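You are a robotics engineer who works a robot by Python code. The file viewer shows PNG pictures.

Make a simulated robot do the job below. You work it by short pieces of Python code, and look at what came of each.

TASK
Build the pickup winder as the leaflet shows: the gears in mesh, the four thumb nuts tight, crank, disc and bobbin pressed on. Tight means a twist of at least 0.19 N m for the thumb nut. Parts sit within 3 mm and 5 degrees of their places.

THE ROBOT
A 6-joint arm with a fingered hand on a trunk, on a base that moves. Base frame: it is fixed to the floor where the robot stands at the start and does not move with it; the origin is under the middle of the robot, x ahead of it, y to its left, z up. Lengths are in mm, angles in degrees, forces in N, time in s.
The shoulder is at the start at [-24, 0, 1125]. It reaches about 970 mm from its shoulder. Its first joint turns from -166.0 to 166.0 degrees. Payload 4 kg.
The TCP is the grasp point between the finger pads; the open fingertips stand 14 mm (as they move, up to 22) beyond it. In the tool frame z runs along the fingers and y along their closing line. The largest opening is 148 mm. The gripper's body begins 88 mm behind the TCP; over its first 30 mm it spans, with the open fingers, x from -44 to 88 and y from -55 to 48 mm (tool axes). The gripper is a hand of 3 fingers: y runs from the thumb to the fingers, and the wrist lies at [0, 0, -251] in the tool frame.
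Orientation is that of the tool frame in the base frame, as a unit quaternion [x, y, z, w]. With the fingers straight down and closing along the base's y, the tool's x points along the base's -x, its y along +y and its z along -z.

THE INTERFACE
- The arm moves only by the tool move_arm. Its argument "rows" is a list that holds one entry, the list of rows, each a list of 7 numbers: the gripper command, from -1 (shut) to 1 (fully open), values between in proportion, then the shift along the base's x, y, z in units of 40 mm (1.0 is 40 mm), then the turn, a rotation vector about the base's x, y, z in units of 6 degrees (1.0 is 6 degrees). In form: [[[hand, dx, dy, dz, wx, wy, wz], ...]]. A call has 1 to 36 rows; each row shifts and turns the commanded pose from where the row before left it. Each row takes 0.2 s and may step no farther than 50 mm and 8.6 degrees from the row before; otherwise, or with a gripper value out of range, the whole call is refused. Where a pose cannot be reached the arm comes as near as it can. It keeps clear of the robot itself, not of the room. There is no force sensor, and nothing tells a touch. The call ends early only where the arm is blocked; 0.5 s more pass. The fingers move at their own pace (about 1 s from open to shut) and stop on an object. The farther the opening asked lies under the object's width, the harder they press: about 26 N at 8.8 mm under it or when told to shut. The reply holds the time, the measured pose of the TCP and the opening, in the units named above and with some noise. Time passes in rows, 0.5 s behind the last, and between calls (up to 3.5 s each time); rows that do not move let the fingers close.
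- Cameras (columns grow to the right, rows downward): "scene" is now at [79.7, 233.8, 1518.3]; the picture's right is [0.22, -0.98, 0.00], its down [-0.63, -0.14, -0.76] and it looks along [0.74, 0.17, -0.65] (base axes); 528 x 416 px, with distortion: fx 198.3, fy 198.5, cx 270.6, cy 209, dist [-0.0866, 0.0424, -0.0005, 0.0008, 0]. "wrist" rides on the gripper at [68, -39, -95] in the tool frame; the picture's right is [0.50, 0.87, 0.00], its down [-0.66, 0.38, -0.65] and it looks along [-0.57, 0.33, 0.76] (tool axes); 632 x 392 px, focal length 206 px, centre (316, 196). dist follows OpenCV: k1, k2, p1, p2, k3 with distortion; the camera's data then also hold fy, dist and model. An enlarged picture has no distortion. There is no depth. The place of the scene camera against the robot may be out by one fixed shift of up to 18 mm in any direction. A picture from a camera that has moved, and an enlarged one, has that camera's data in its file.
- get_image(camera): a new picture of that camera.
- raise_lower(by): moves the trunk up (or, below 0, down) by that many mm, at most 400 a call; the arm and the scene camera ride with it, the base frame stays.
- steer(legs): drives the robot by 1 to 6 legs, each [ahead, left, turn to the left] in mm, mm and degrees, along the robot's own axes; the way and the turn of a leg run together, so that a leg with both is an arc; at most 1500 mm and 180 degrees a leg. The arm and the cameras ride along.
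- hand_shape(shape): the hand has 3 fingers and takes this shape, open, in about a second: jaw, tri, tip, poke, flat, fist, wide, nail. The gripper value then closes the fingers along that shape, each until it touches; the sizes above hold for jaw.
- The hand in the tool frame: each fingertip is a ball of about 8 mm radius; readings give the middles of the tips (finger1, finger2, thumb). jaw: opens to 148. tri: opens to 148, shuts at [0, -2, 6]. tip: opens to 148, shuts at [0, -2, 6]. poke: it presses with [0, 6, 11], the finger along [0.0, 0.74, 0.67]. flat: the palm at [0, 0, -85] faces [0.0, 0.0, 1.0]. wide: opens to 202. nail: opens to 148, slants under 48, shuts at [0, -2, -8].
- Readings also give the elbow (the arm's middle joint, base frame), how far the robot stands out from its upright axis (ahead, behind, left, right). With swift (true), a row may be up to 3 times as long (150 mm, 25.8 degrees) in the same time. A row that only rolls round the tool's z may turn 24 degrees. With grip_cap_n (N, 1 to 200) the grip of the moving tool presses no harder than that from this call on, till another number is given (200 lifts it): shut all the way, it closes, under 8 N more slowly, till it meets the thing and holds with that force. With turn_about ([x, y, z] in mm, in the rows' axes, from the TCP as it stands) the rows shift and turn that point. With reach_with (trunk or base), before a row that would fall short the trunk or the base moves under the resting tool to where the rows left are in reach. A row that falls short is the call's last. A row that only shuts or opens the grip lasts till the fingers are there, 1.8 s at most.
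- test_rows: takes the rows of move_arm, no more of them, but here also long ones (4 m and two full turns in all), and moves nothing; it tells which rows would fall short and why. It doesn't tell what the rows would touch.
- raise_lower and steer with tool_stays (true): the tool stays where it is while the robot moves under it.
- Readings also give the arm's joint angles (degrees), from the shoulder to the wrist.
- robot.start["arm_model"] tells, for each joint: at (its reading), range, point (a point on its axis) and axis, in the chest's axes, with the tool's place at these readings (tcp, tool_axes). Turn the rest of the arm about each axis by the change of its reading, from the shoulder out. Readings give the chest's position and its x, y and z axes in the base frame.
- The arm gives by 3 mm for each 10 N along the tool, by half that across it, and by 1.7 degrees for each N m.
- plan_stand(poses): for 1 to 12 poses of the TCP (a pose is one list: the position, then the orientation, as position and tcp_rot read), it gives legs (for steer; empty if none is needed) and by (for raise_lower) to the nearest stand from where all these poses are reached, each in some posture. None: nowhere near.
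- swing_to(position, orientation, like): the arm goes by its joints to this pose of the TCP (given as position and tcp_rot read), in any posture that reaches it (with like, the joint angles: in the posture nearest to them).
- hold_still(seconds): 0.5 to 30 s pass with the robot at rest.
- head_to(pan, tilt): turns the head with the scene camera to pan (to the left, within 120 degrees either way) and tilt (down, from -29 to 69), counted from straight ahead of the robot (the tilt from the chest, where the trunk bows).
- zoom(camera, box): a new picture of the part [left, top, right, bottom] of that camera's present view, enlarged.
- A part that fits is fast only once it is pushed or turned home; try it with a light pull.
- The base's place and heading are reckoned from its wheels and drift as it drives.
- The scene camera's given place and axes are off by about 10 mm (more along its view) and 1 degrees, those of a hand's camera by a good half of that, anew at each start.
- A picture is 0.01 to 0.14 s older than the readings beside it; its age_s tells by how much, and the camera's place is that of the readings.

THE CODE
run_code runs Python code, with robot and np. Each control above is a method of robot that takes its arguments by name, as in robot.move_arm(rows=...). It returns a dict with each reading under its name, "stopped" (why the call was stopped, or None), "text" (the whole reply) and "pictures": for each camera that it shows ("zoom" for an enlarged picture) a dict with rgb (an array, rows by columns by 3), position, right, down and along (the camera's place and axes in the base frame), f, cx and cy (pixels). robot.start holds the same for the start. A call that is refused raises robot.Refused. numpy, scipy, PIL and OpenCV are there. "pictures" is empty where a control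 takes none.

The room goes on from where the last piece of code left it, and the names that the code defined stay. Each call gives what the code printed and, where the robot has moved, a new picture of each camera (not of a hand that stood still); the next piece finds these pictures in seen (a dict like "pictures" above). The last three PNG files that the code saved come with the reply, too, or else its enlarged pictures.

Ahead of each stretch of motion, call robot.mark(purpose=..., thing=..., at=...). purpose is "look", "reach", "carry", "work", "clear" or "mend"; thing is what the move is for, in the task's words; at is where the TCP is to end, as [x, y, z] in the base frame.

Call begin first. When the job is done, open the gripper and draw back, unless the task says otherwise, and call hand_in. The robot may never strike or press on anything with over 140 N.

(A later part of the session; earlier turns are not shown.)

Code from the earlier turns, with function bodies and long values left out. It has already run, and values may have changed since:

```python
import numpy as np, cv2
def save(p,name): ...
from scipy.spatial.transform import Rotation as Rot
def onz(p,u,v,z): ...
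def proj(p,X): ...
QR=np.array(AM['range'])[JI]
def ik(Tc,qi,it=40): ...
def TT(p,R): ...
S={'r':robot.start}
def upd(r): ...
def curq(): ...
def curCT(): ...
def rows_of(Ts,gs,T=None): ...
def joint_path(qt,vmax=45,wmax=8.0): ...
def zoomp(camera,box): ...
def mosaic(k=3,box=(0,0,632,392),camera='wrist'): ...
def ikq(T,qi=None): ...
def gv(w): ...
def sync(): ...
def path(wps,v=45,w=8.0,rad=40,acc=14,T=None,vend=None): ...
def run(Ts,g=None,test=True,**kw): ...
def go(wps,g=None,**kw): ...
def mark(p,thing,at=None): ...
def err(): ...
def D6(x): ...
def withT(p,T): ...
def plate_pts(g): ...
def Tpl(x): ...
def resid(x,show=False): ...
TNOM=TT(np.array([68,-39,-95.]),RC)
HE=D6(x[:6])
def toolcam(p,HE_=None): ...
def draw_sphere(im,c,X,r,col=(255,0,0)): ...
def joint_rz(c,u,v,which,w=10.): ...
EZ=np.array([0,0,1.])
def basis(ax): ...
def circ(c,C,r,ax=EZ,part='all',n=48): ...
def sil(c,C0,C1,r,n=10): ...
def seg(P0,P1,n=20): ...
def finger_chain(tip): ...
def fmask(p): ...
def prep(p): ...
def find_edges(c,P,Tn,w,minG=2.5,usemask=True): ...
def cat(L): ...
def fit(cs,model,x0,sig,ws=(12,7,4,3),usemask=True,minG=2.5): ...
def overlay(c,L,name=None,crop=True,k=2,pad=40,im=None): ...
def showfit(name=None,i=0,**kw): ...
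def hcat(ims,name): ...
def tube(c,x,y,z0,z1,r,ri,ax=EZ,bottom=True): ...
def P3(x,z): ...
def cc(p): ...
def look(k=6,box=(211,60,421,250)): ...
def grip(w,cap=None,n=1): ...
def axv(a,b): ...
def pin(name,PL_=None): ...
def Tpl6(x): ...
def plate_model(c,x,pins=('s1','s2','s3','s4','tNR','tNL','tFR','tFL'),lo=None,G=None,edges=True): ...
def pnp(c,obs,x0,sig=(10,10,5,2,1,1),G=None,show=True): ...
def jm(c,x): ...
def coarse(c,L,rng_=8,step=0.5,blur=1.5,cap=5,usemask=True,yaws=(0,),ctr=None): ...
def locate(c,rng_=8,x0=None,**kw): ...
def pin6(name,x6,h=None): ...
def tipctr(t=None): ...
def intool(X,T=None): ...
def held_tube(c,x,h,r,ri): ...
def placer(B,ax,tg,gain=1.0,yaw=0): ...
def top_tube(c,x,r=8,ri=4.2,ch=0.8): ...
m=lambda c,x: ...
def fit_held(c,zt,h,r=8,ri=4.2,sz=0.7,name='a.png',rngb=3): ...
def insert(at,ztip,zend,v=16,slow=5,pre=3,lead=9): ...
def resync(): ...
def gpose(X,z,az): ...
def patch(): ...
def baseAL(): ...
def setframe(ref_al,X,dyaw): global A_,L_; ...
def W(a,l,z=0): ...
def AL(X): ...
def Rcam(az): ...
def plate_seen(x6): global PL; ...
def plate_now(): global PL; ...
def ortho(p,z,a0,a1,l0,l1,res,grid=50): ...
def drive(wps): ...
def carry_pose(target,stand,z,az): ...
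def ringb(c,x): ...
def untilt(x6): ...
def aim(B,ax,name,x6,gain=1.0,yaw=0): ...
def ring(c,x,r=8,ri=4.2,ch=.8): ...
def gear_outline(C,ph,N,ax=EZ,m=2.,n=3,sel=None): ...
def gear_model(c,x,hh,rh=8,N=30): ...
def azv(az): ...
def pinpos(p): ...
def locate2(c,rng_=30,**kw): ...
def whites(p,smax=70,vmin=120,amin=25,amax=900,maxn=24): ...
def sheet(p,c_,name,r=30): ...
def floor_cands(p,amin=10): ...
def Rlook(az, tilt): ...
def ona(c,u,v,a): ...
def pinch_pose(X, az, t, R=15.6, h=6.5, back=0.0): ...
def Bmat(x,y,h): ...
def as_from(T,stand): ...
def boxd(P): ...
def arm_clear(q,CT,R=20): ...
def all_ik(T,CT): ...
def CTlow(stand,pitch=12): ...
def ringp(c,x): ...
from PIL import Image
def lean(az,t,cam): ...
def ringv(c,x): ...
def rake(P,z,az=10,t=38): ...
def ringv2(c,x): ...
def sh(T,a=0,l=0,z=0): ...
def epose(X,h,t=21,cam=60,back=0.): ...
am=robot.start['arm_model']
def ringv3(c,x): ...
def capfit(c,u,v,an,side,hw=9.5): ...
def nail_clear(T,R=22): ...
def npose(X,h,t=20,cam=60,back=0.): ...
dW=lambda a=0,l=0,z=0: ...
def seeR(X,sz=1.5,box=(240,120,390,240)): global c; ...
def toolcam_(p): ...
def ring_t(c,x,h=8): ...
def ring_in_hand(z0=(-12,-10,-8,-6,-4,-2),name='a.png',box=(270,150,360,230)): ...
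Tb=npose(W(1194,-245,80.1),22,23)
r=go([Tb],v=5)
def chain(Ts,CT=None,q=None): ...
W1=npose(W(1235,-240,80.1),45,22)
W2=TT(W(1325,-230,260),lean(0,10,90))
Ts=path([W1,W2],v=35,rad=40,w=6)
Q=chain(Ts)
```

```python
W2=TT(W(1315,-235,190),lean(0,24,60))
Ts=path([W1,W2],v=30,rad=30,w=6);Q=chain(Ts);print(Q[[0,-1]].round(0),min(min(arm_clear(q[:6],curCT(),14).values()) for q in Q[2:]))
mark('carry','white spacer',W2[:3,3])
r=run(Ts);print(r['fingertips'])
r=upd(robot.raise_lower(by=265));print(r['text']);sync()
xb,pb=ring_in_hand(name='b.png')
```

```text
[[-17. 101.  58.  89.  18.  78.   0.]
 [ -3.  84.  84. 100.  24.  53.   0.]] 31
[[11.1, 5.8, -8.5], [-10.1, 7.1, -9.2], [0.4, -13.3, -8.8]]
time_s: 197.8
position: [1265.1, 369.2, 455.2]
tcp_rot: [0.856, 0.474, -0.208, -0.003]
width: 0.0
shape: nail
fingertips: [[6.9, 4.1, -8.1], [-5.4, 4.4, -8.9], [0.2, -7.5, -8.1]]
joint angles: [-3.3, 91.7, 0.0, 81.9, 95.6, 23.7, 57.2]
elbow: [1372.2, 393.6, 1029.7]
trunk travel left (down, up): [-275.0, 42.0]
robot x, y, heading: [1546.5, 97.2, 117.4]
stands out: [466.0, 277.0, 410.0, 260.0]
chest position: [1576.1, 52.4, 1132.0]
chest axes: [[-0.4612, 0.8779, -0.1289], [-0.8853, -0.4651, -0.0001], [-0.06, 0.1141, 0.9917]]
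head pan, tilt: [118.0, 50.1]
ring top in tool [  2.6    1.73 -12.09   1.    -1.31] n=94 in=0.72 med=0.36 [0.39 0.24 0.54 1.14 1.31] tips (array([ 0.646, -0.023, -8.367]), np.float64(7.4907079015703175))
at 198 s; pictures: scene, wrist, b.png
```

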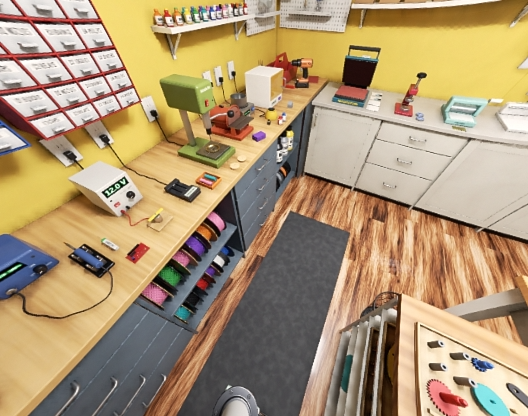

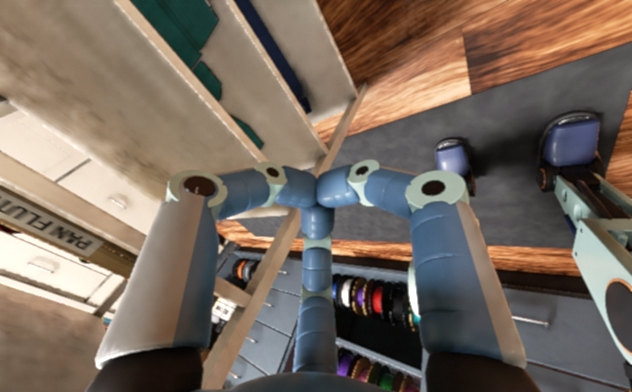

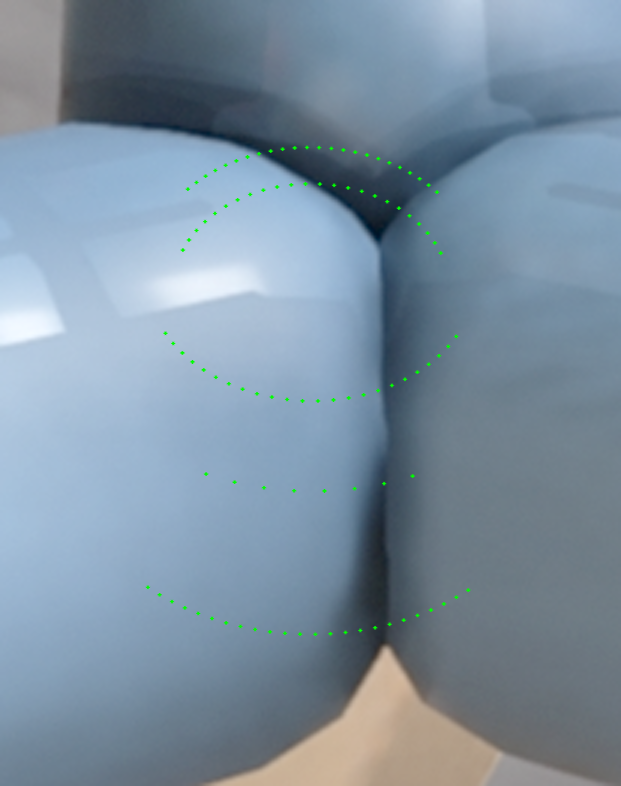

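```python
p=look(3,(0,0,632,392));c=cc(p);save(p,'a.png')
print(AL(c['position']),proj(c,W(1315,-235,0)))
o=ortho(c,0,1000,1700,-700,100,0.7,100);Image.fromarray(o).save('o.png')
```

```text
[1388.292 -171.346  526.621] [[1222.969   18.144]]
at 198 s; pictures: a.png, o.png
```

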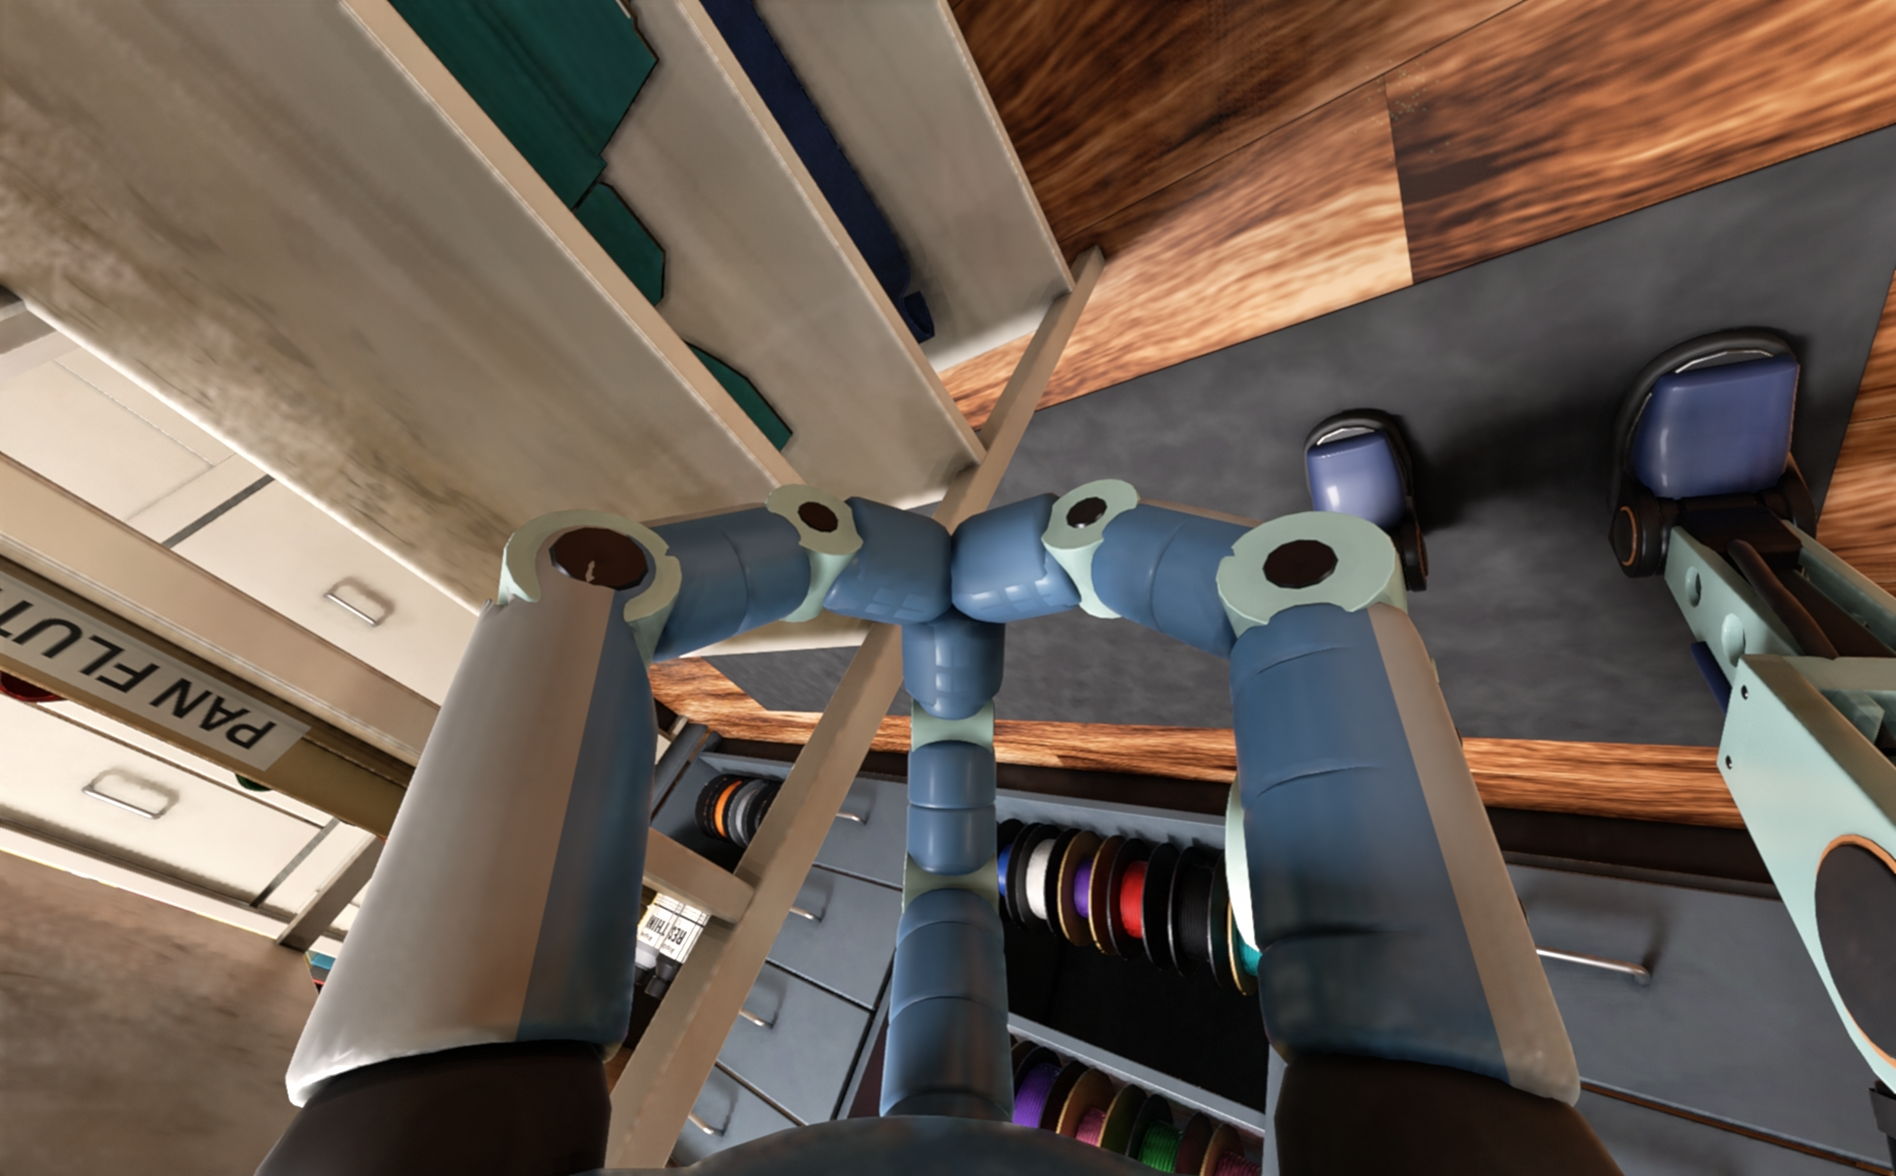

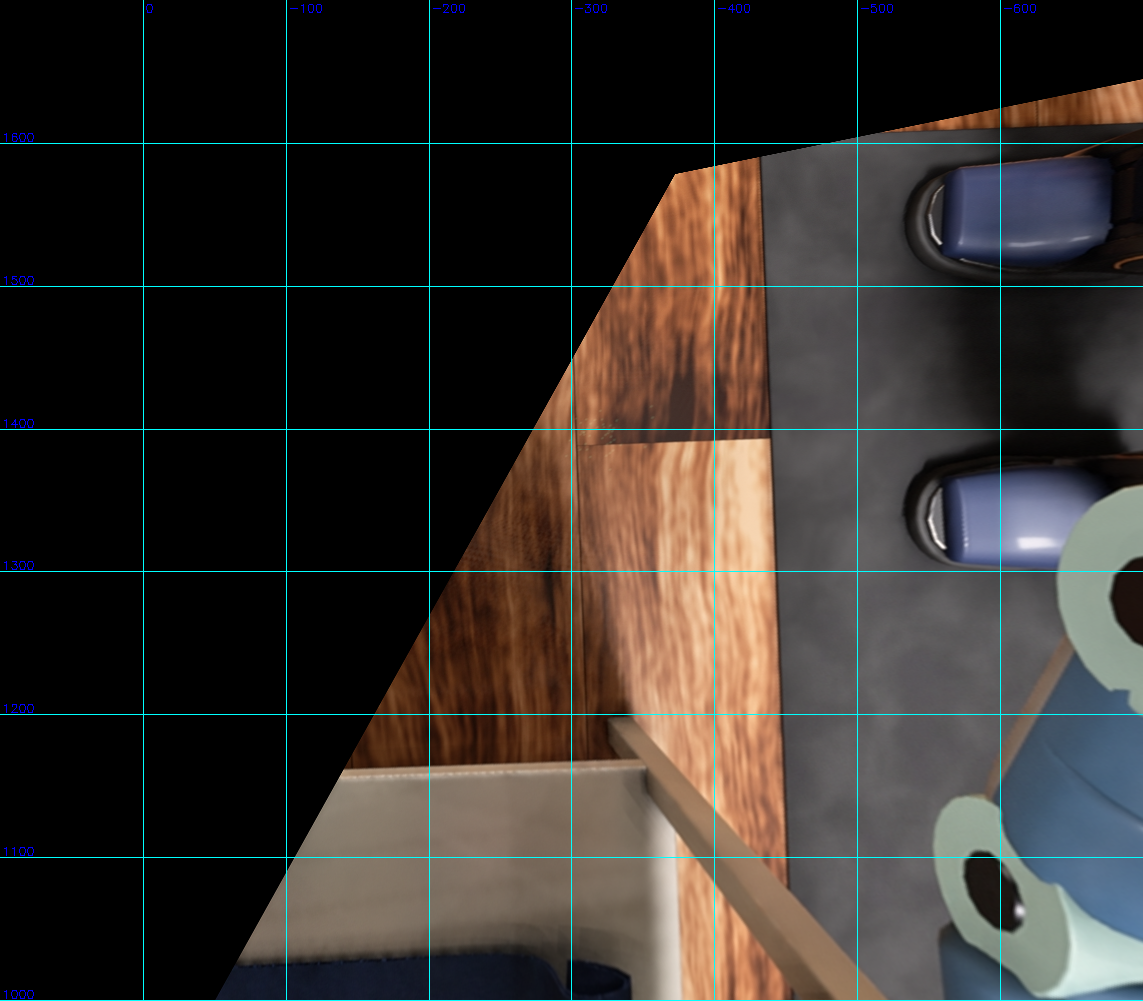

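```python
mark('mend','fallen white spacer')
r=upd(robot.head_to(pan=20,tilt=62))
ps=mosaic(3,(0,0,528,416),'scene');save(ps,'a.png');print(AL(ps['position']),proj(ps,W(1315,-235,0)))
o=ortho(ps,0,900,1900,-700,400,0.9,100);Image.fromarray(o).save('o.png')
```

```text
[1205.505 -559.247 1484.5  ] [[901.194 819.199]]
at 200 s; pictures: scene, wrist, a.png, o.png
```

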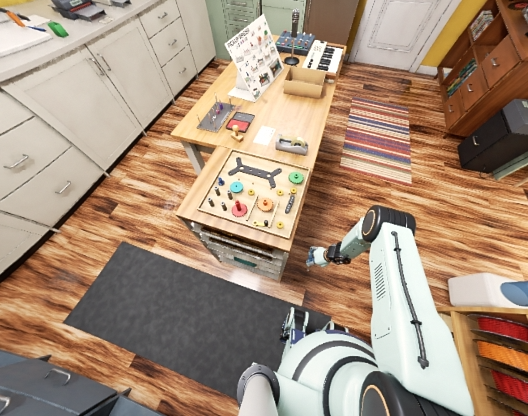

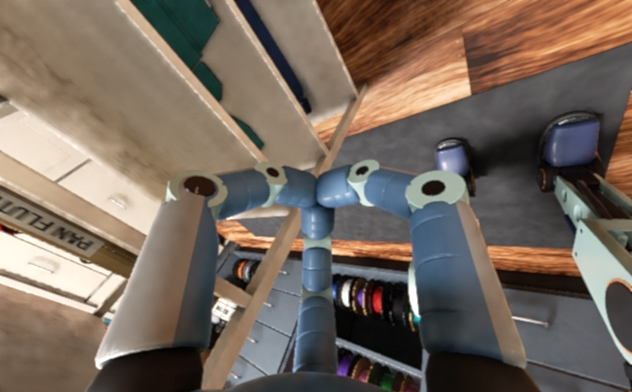

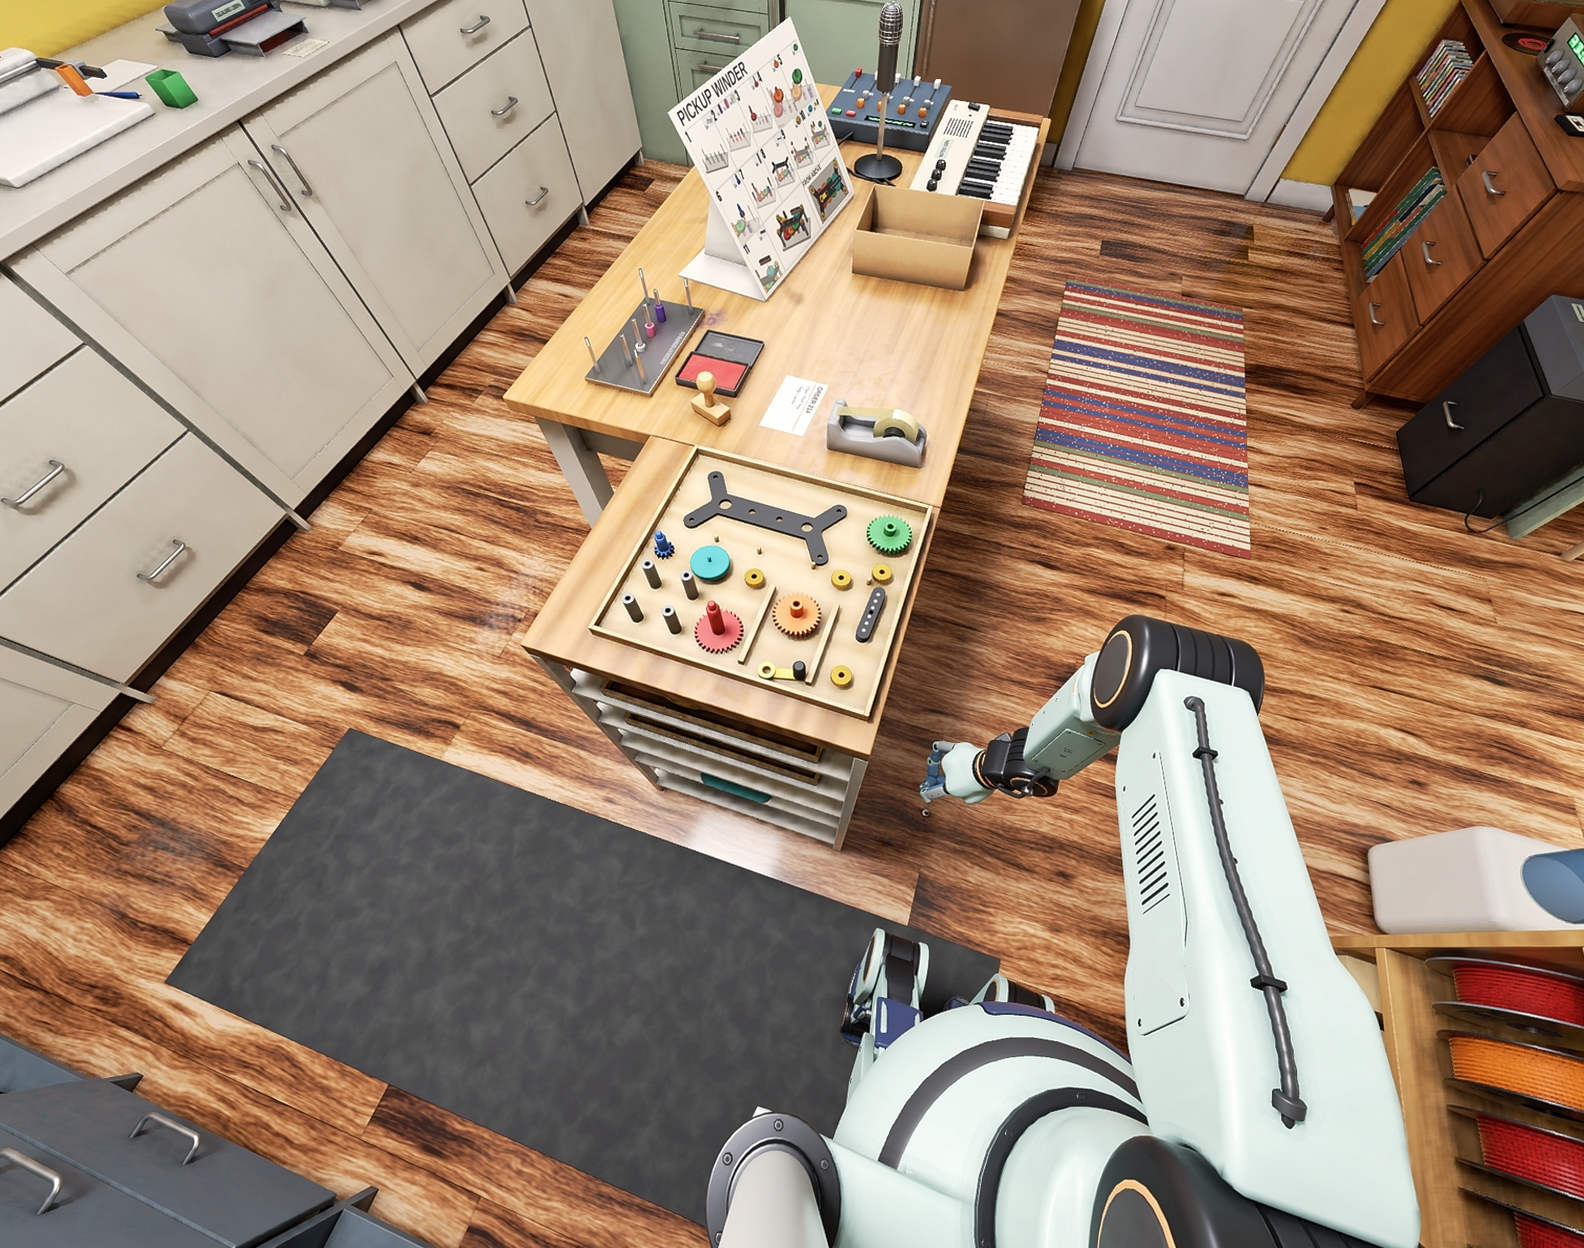

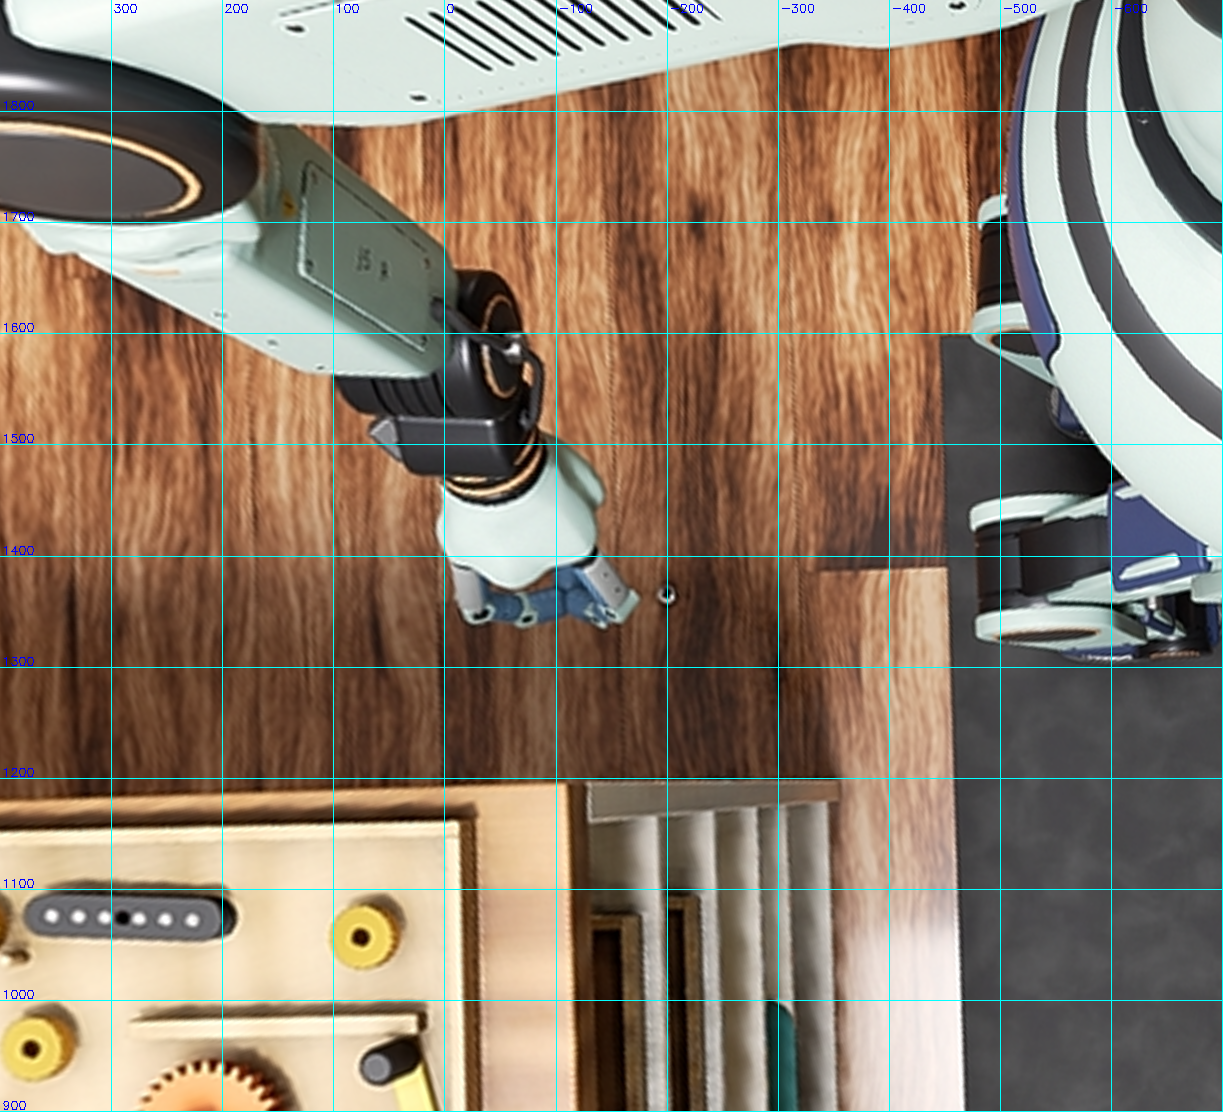

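```python
z=zoomp('scene',[290,255,330,287]);save(z,'a.png')
XF=W(1370,-189,0)
CTlow=TT(np.array([1570.2,63.4,865.7]),Rot.from_matrix(np.array([[-0.4511, 0.8587, -0.2433], [-0.8853, -0.4651, 0.0], [-0.1131, 0.2153, 0.97]]).T).as_matrix())
for step in (0,40,80):
    C_=sh(CTlow,0,step,-10)
    for cam in (60,120,180):
        Tq=TT(P3(XF,-1.5),Rcam(cam));print(step,cam,[q.round(0) for q in all_ik(Tq,C_)])
Tq=TT(P3(XF,-2),Rcam(120));ps_=[list(Tq[:3,3])+list(Rot.from_matrix(Tq[:3,:3]).as_quat())]
print(robot.plan_stand(poses=[[float(v) for v in ps_[0]]])['text']);print(QR)
```

```text
0 60 []
0 120 []
0 180 []
40 60 []
40 120 []
40 180 []
80 60 [array([ -9., 115.,  43., -14.,   9., 172.])]
80 120 [array([ -9., 115.,  43., -14.,   9., 112.])]
80 180 [array([ -9., 115.,  43., -14.,   9.,  52.])]
legs: None
by: None
[[-164.  164.]
 [ -84.  118.]
 [   2.  147.]
 [-164.  164.]
 [-115.  115.]
 [-172.  172.]]
at 200 s; pictures: scene, wrist, a.png
```

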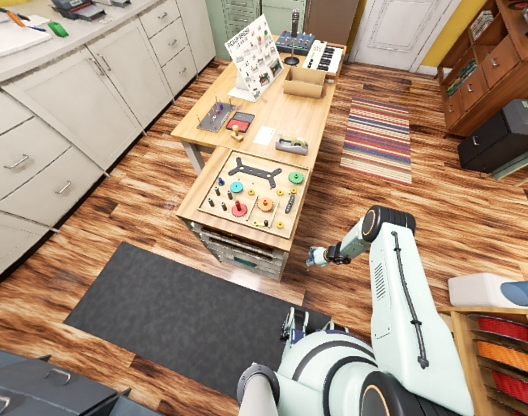

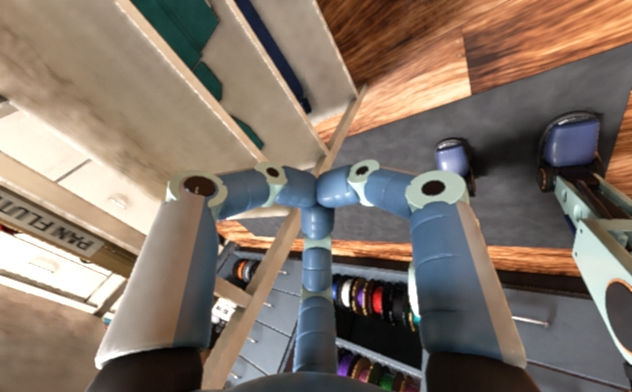

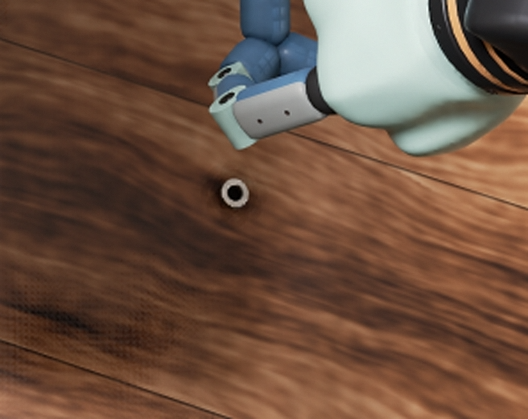

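```python
Tq=TT(P3(XF,-2),Rcam(150));Th=TT(P3(XF,60),Rcam(150));Tt=TT(P3(XF,180),Rcam(150))
for step in (70,90,110,130):
    for da in (0,-30,-60):
        C_=sh(CTlow,da,step,-8)
        print(step,da,[ik(np.linalg.inv(C_)@T_,[0,110,45,0,8,90],200)[0].round(0).astype(int).tolist() for T_ in (Tq,Th,Tt)])
for zz in (5,30):
    Tq=TT(P3(XF,zz),Rcam(150));ps_=[float(v) for v in list(Tq[:3,3])+list(Rot.from_matrix(Tq[:3,:3]).as_quat())]
    print(zz,robot.plan_stand(poses=[ps_])['text'])
print(am['range'])
```

```text
70 0 [[-8, 116, 38, -10, 12, 78], [-9, 102, 63, -58, 2, 126], [-9, 81, 91, 19, -7, 50]]
70 -30 [[-5, 116, 40, -7, 10, 71], [-5, 101, 64, -69, 1, 133], [-5, 81, 92, 10, -7, 55]]
70 -60 [[-2, 115, 41, -2, 10, 64], [-2, 101, 65, -74, 0, 135], [-2, 81, 92, 3, -8, 59]]
90 0 [[-9, 115, 44, -17, 7, 86], [-9, 101, 67, 45, -3, 24], [-10, 81, 94, 13, -10, 56]]
90 -30 [[-5, 114, 46, -12, 6, 77], [-5, 101, 68, 23, -3, 42], [-6, 81, 95, 8, -11, 58]]
90 -60 [[-2, 114, 47, -4, 5, 66], [-2, 101, 68, 7, -3, 55], [-2, 81, 96, 2, -11, 59]]
110 0 [[-9, 114, 50, -38, 4, 107], [-9, 101, 71, 23, -6, 47], [-10, 82, 97, 11, -13, 59]]
110 -30 [[-5, 113, 51, -36, 2, 101], [-6, 101, 71, 12, -6, 53], [-6, 82, 98, 6, -14, 60]]
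110 -60 [[-2, 113, 51, -16, 1, 78], [-2, 101, 72, 3, -7, 58], [-2, 82, 98, 2, -14, 60]]
130 0 [[-9, 113, 54, 68, -2, 1], [-10, 101, 74, 15, -9, 54], [-11, 82, 100, 9, -16, 61]]
130 -30 [[-6, 113, 55, 36, -2, 30], [-6, 101, 75, 8, -10, 57], [-6, 82, 101, 5, -17, 61]]
130 -60 [[-2, 113, 55, 10, -2, 52], [-2, 101, 75, 2, -10, 59], [-2, 82, 101, 2, -17, 60]]
5 legs: None
by: None
30 legs: None
by: None
[[-164.0, 164.0], [-84.0, 118.0], [0.0, 0.0], [2.0, 147.0], [-164.0, 164.0], [-115.0, 115.0], [-172.0, 172.0]]
at 200 s; pictures: scene, wrist
```

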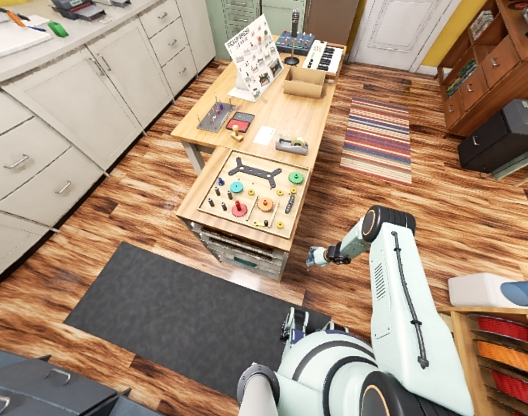

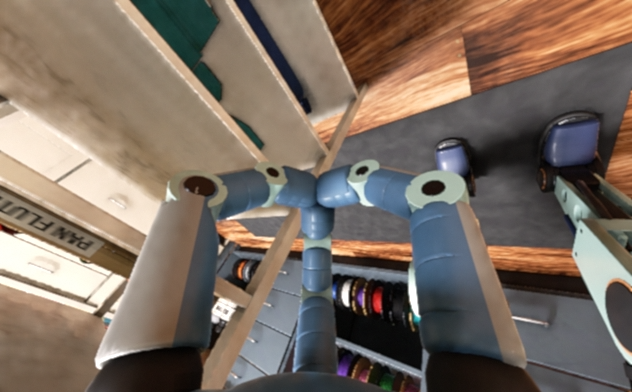

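```python
def long_row(Tg,g=0):
    T_=S['cmd'];return [g]+list((Tg[:3,3]-T_[:3,3])/40)+list(np.degrees(Rot.from_matrix(Tg[:3,:3]@T_[:3,:3].T).as_rotvec())/6)
b=S['r']['robot x, y, heading']
def rel(ah,lf,z):
    h=np.radians(b[2]);return np.array([b[0]+ah*np.cos(h)-lf*np.sin(h),b[1]+ah*np.sin(h)+lf*np.cos(h),z])
for ah,lf,zz in [(420,68,0),(340,68,0),(340,10,0),(300,10,0),(250,200,0),(150,300,0),(340,10,20),(340,10,50)]:
    t=robot.test_rows(rows=[[[float(v) for v in long_row(TT(rel(ah,lf,zz),Rcam(120)))]]])['text'];print((ah,lf,zz),t,'\n')
```

```text
(420, 68, 0) would fall short: row 1 (row 1: joint 2 at its end (1 is at the shoulder); short by 322.0 mm and 44.0 degrees; no clear posture reaches the last pose from here; with reach_with the robot looks for a place from which the rows are in reach)
fingertips at the last pose, as now bent (base frame): [[1294.0, 448.0, 9.0], [1300.0, 436.0, 10.0], [1287.0, 437.0, 10.0]] 

(340, 68, 0) would fall short: row 1 (row 1: joint 2 at its end (1 is at the shoulder); short by 311.0 mm and 43.0 degrees; no clear posture reaches the last pose from here; with reach_with the robot looks for a place from which the rows are in reach)
fingertips at the last pose, as now bent (base frame): [[1331.0, 377.0, 9.0], [1337.0, 365.0, 10.0], [1324.0, 366.0, 10.0]] 

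(340, 10, 0) would fall short: row 1 (row 1: joint 2 at its end (1 is at the shoulder); short by 317.0 mm and 43.0 degrees; no clear posture reaches the last pose from here; with reach_with the robot looks for a place from which the rows are in reach)
fingertips at the last pose, as now bent (base frame): [[1382.0, 404.0, 9.0], [1388.0, 392.0, 10.0], [1376.0, 392.0, 10.0]] 

(300, 10, 0) would fall short: row 1 (row 1: joint 2 at its end (1 is at the shoulder); short by 315.0 mm and 42.0 degrees; no clear posture reaches the last pose from here; with reach_with the robot looks for a place from which the rows are in reach)
fingertips at the last pose, as now bent (base frame): [[1401.0, 368.0, 9.0], [1407.0, 357.0, 10.0], [1394.0, 357.0, 10.0]] 

(250, 200, 0) would fall short: row 1 (row 1: joint 2 at its end (1 is at the shoulder); short by 314.0 mm and 42.0 degrees; no clear posture reaches the last pose from here; with reach_with the robot looks for a place from which the rows are in reach)
fingertips at the last pose, as now bent (base frame): [[1255.0, 236.0, 9.0], [1261.0, 225.0, 10.0], [1248.0, 225.0, 10.0]] 

(150, 300, 0) would fall short: row 1 (row 1: joint 2 at its end (1 is at the shoulder); short by 347.0 mm and 42.0 degrees; no clear posture reaches the last pose from here; with reach_with the robot looks for a place from which the rows are in reach)
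fingertips at the last pose, as now bent (base frame): [[1212.0, 101.0, 9.0], [1218.0, 90.0, 10.0], [1206.0, 90.0, 10.0]] 

(340, 10, 20) would fall short: row 1 (row 1: joint 2 at its end (1 is at the shoulder); short by 297.0 mm and 42.0 degrees; the last pose is in reach with the trunk moved by -250.0 mm; with reach_with the robot looks for a place from which the rows are in reach)
fingertips at the last pose, as now bent (base frame): [[1382.0, 404.0, 29.0], [1388.0, 392.0, 30.0], [1376.0, 392.0, 30.0]] 

(340, 10, 50) would fall short: row 1 (row 1: joint 2 at its end (1 is at the shoulder); short by 266.0 mm and 41.0 degrees; the last pose is in reach with the trunk moved by -250.0 mm; with reach_with the robot looks for a place from which the rows are in reach)
fingertips at the last pose, as now bent (base frame): [[1382.0, 404.0, 59.0], [1388.0, 392.0, 60.0], [1376.0, 392.0, 60.0]]
at 200 s; pictures: scene, wrist
```

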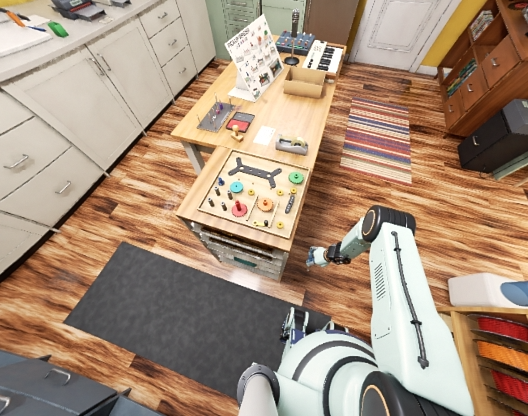

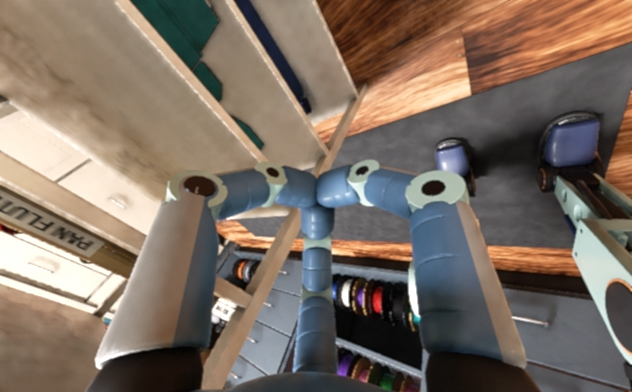

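```python
mark('mend','fallen white spacer',P3(XF,55))
r=upd(robot.steer(legs=[[80,0,0]]));print(r['robot x, y, heading'])
r=upd(robot.raise_lower(by=-274));print(r['text']);sync()
Tg=TT(P3(XF,-2),Rcam(180));print([q.round(0) for q in all_ik(Tg,curCT())])
Th=TT(P3(XF,55)+dW(0,-6),lean(-90,7,180));qh=ikq(Th,[-9,105,55,-14,9,52])[0];print(qh.round(0))
Ts=joint_path(qh,vmax=35);print(len(Ts),[AL(T_[:3,3]).round(0).tolist() for T_ in Ts])
print(robot.test_rows(rows=[rows_of(Ts,[gv(28)]*len(Ts),S['cmd'])])['text'])
```

```text
[1513.4, 170.7, 117.8]
time_s: 205.0
position: [1226.6, 437.9, 182.6]
tcp_rot: [0.855, 0.475, -0.209, -0.002]
width: 0.0
shape: nail
fingertips: [[6.9, 4.1, -8.1], [-5.4, 4.4, -8.9], [0.2, -7.5, -8.1]]
joint angles: [-3.1, 84.7, 0.0, 84.2, 99.0, 23.6, 53.2]
elbow: [1334.2, 470.6, 758.9]
trunk travel left (down, up): [-3.0, 314.0]
robot x, y, heading: [1513.2, 171.0, 117.8]
stands out: [467.0, 308.0, 362.0, 260.0]
chest position: [1533.4, 134.2, 860.3]
chest axes: [[-0.452, 0.8583, -0.2428], [-0.8848, -0.4659, 0.0], [-0.1132, 0.2149, 0.9701]]
head pan, tilt: [19.9, 62.0]
[array([ -9., 116.,  40., -12.,  10.,  50.])]
[ -9. 103.  69.  15. -13.  24.]
20 [[1314.0, -159.0, 181.0], [1316.0, -164.0, 177.0], [1319.0, -173.0, 171.0], [1325.0, -184.0, 162.0], [1332.0, -195.0, 152.0], [1339.0, -204.0, 143.0], [1347.0, -211.0, 133.0], [1354.0, -216.0, 125.0], [1362.0, -219.0, 116.0], [1368.0, -221.0, 108.0], [1374.0, -221.0, 100.0], [1378.0, -220.0, 92.0], [1381.0, -217.0, 85.0], [1383.0, -214.0, 78.0], [1383.0, -210.0, 71.0], [1380.0, -205.0, 65.0], [1377.0, -201.0, 60.0], [1374.0, -198.0, 57.0], [1371.0, -197.0, 55.0], [1371.0, -196.0, 54.0]]
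every row is in reach
fingertips at the last pose, as now bent (base frame): [[1289.0, 433.0, 63.0], [1302.0, 432.0, 62.0], [1295.0, 422.0, 62.0]]
at 205 s; pictures: scene, wrist
```

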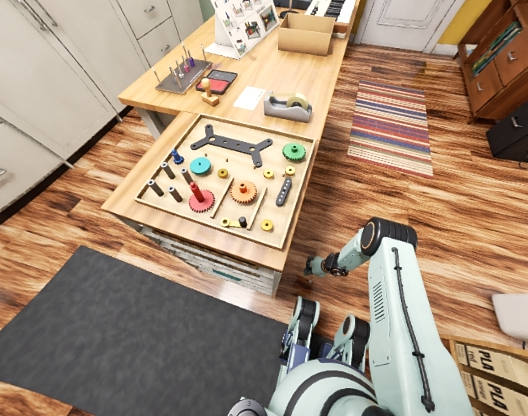

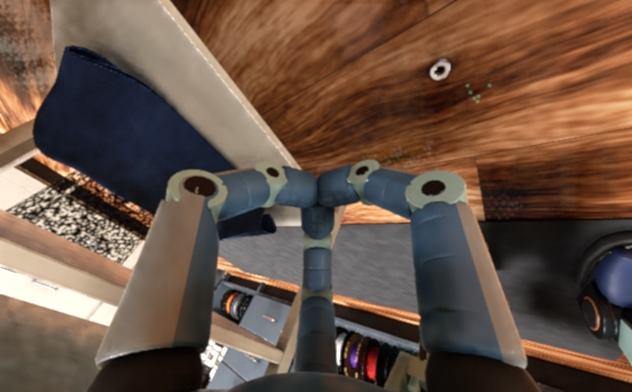

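```python
p=look(6,(400,40,480,100));c=cc(p)
X0=onz(c,(440-400)*6,(69-40)*6,4)-EZ*4
s,d,_=coarse(c,ringv3(c,X0),6,.3,usemask=False,blur=1)
x=fit(c,ringv3,X0+d,[3,3,1],ws=(5,4,3),usemask=False,minG=0.8);print('ring',AL(x),S['q']);XF=x.copy();showfit('a.png',k=3)
Tg=TT(P3(XF,-2),Rcam(180));print([q.round(0) for q in all_ik(Tg,curCT())])
for hz,tl in ((25,3),(35,5),(50,8)):
    Th=TT(P3(XF,hz),lean(90,tl,180));print(hz,ikq(Th,[-9,105,55,-14,9,52])[0].round(0))
```

```text
ring [1370.616 -184.144    1.104] n=80 in=0.91 med=0.29
[array([ -8., 117.,  38., -11.,  11.,  49.])]
25 [ -8. 110.  48.  -8.  11.  46.]
35 [ -8. 108.  49.  -6.  13.  44.]
50 [ -8. 106.  51.  -3.  17.  41.]
at 205 s; pictures: a.png
```

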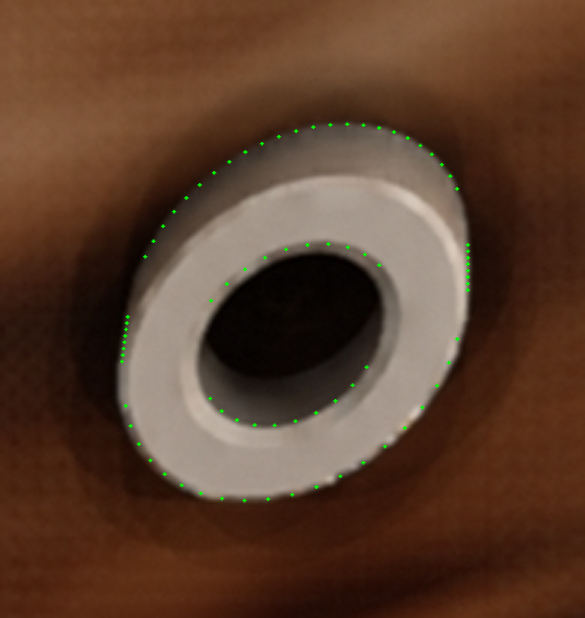

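```python
Th=TT(P3(XF,24),lean(90,2,180));qh=ikq(Th,[-9,105,55,-14,9,52])[0]
Ts=joint_path(qh,vmax=35);Ts[-1]=Th;print(len(Ts),[AL(T_[:3,3]).round(0).tolist() for T_ in Ts[::3]])
mark('mend','fallen white spacer',Th[:3,3])
r=run(Ts,gv(28));err();print(r['fingertips'])
x=seeR(XF,3,(240,100,390,240));XF=x.copy()
for zz in (-1.5,-3.5,-6):
    Tg=TT(P3(XF,XF[2]+zz),Rcam(180));print(zz,robot.test_rows(rows=[rows_of(path([Tg],v=8),[gv(28)]*20,S['cmd'])])['text'])
```

```text
19 [[1313.0, -159.0, 181.0], [1314.0, -177.0, 159.0], [1326.0, -197.0, 124.0], [1344.0, -206.0, 91.0], [1361.0, -203.0, 59.0], [1370.0, -191.0, 33.0], [1371.0, -184.0, 24.0]]
cam-cmd [ 0.47 -0.48 -1.47] [-0.35 -0.05  0.23] read-cmd [-1.2 -1.1 -0.5] w 25.4 q [ -8.3 110.2  48.4  -9.7  10.   47.5] t 209.2
[[18.5, 10.9, -8.3], [-18.5, 10.8, -8.0], [0.9, -22.1, -7.6]]
ring [1369.899 -182.71     1.765] n=79 in=0.87 med=0.45 [0.21 0.1  0.32] in tool [ 1.7  1.4 18.2]
[1360.  -165.2   31.6]
[1392.  -183.8   32. ]
[1358.8 -202.6   32.2]
-1.5 every row is in reach
fingertips at the last pose, as now bent (base frame): [[1270.0, 453.0, 8.0], [1307.0, 452.0, 9.0], [1288.0, 419.0, 9.0]]
-3.5 every row is in reach
fingertips at the last pose, as now bent (base frame): [[1270.0, 453.0, 6.0], [1307.0, 452.0, 7.0], [1288.0, 419.0, 7.0]]
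-6 every row is in reach
fingertips at the last pose, as now bent (base frame): [[1270.0, 453.0, 4.0], [1307.0, 452.0, 4.0], [1288.0, 419.0, 4.0]]
at 209 s; pictures: scene, wrist, a.png
```

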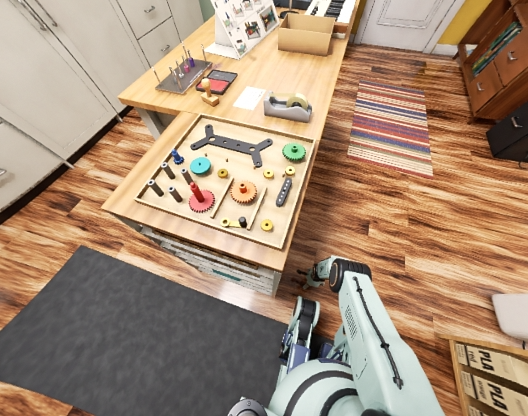

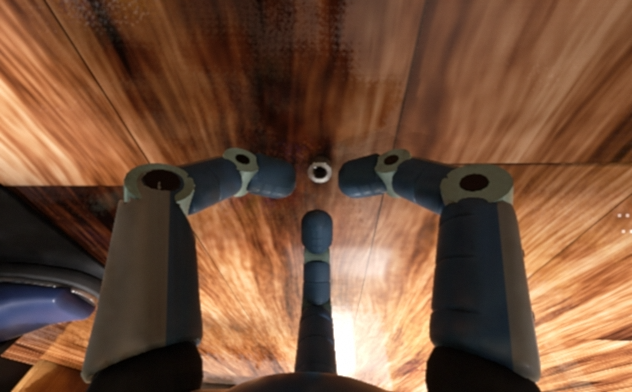

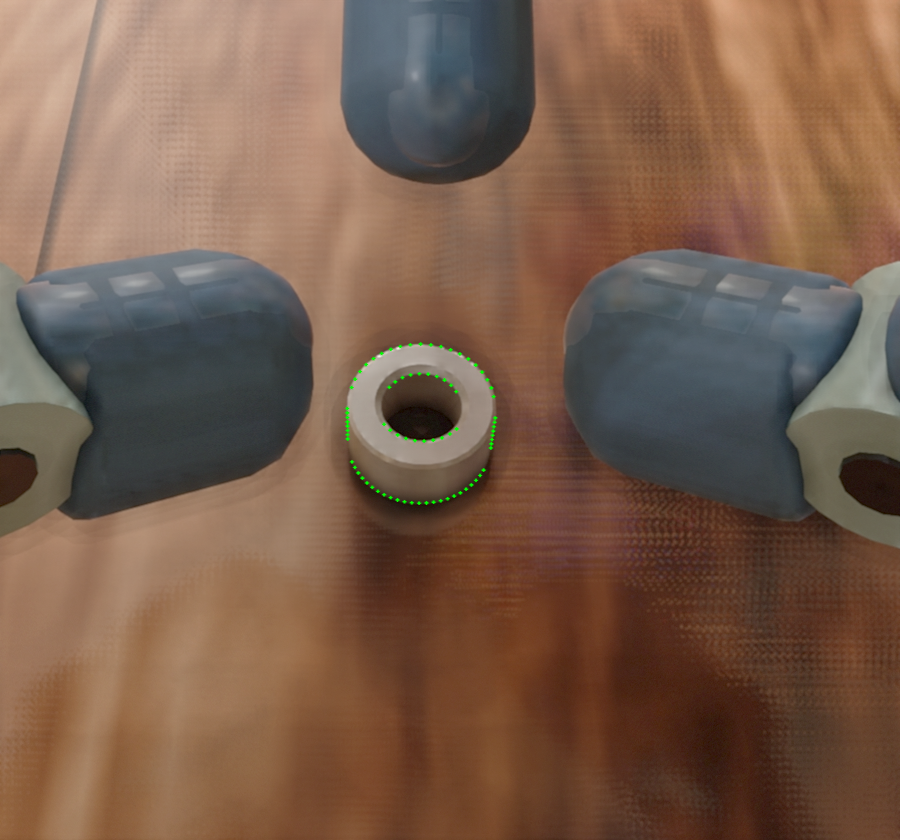

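```python
Tg=gpose(XF,XF[2]-2.2,180)
r=go([Tg],v=8);err();print(r['fingertips'])
x=seeR(XF,2)
r=grip(None,5);err()
xa,pa=ring_in_hand(name='b.png')
```

```text
cam-cmd [ 0.28 -0.25  0.11] [-0.49  0.09  0.28] read-cmd [0.  0.  0.7] w 25.4 q [ -8.3 116.1  39.   -9.   11.4  46.6] t 210.3
[[18.5, 10.9, -8.3], [-18.5, 10.8, -8.0], [0.9, -22.1, -7.6]]
ring [1369.195 -183.351    0.93 ] n=78 in=0.87 med=0.38 [0.16 0.09 0.21] in tool [ 0.6 -0.1 -5.4]
[1359.2 -164.9    7.9]
[1391.2 -183.4    7.6]
[1357.9 -202.2    7.2]
w 12.0 [[11.8, 6.7, -8.0], [-12.0, 6.2, -8.5], [0.2, -13.7, -8.3]] t 211.4
cam-cmd [ 1.22 -0.73 -0.83] [-0.44  0.15  0.23] read-cmd [ 0.5 -0.5  0.2] w 12.0 q [ -8.3 116.2  39.1  -9.   11.3  46.7] t 211.4
ring top in tool [-2.37  1.06 -6.87  2.07 -2.96] n=103 in=0.72 med=0.41 [0.31 0.17 0.41 0.61 0.86] tips (array([ 0.038, -0.11 , -8.267]), np.float64(13.591232935778763))
at 211 s; pictures: scene, wrist, a.png, b.png
```

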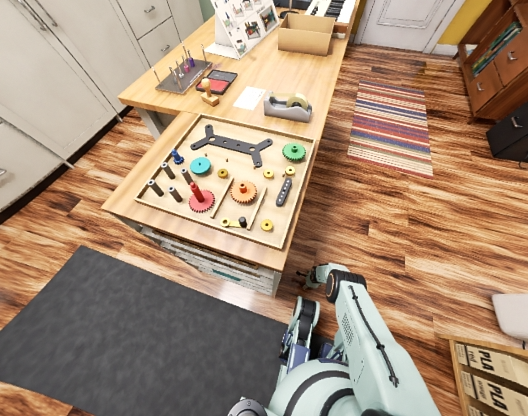

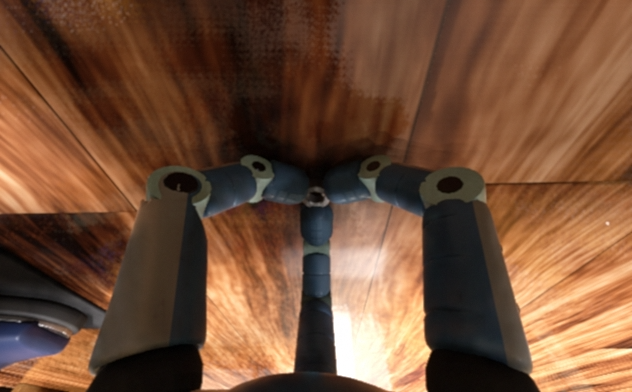

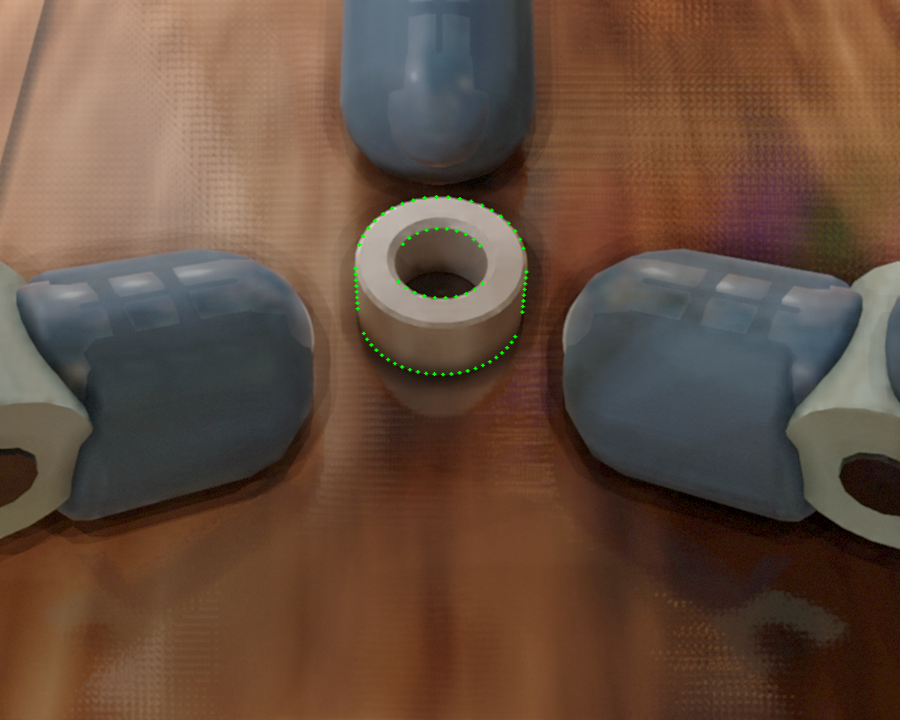

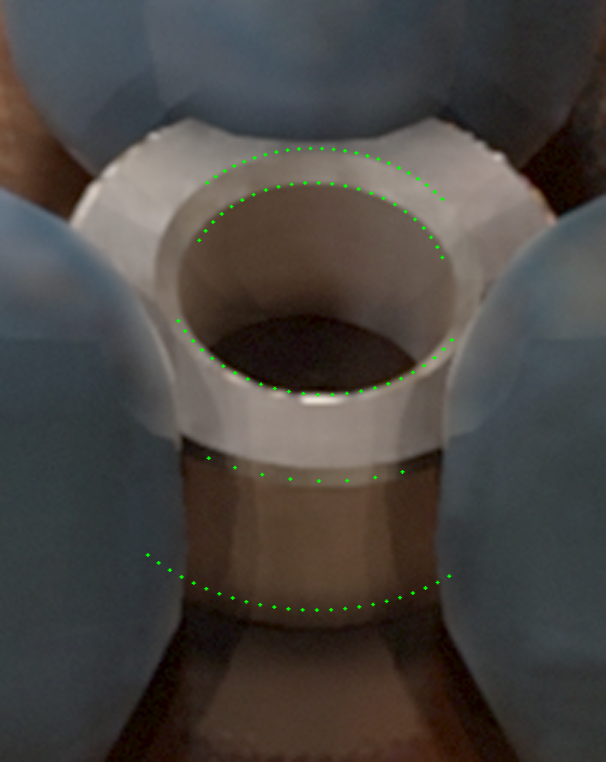

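```python
def ring_in_hand(name='a.png',box=(270,150,360,230),z0=np.arange(-13,-2,.5)):
    p=look(6,box);ct=toolcam_(p);best=None;o=tipctr()[0]
    for z in z0:
        x0=np.r_[o[:2],z,0,0];s,d,_=coarse(ct,ring_t(ct,x0),0.6,.2,usemask=False,blur=1);x0[:3]+=d
        if best is None or s>best[0]:best=(s,x0)
    x=fit(ct,ring_t,best[1],[.1,.1,2,5,5],ws=(4,3,3),usemask=False,minG=0.6);print('ring top in tool',x.round(2),S['q'],'tips',o.round(1),round(tipctr()[1],1),'t',S['r']['time_s'])
    c2=dict(ct);c2['rgb']=np.clip((ct['rgb']/255.)**.6*270,0,255).astype(np.uint8)
    im=overlay(c2,ring_t(ct,x),None,k=2,crop=False)[::-1,::-1];Image.fromarray(im).save(name);return x,p
xa,pa=ring_in_hand('a.png')
mark('carry','white spacer',sh(S['cmd'],0,0,16)[:3,3])
r=run([sh(S['cmd'],0,0,8),TT(sh(S['cmd'],0,0,16)[:3,3],lean(90,1,180))]);print(r['fingertips'])
xb,pb=ring_in_hand('b.png')
r=upd(robot.hold_still(seconds=3))
xc,pc=ring_in_hand('c.png')
```

```text
ring top in tool [-0.3   0.11 -9.44  1.26 -0.67] n=101 in=0.77 med=0.51 tips [ 0.  -0.1 -8.3] 13.6 t 211.4
[[12.0, 5.5, -9.4], [-11.6, 6.1, -8.8], [0.2, -13.7, -8.3]]
ring top in tool [  0.57  -0.45 -10.85   0.43  -4.35] n=98 in=0.73 med=0.33 tips [ 0.  -0.4 -8.8] 13.3 t 212.2
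ring top in tool [  0.57  -0.45 -10.85   0.4   -4.37] n=99 in=0.74 med=0.33 tips [ 0.  -0.4 -8.8] 13.3 t 215.2
at 215 s; pictures: scene, wrist, a.png, b.png, c.png
```

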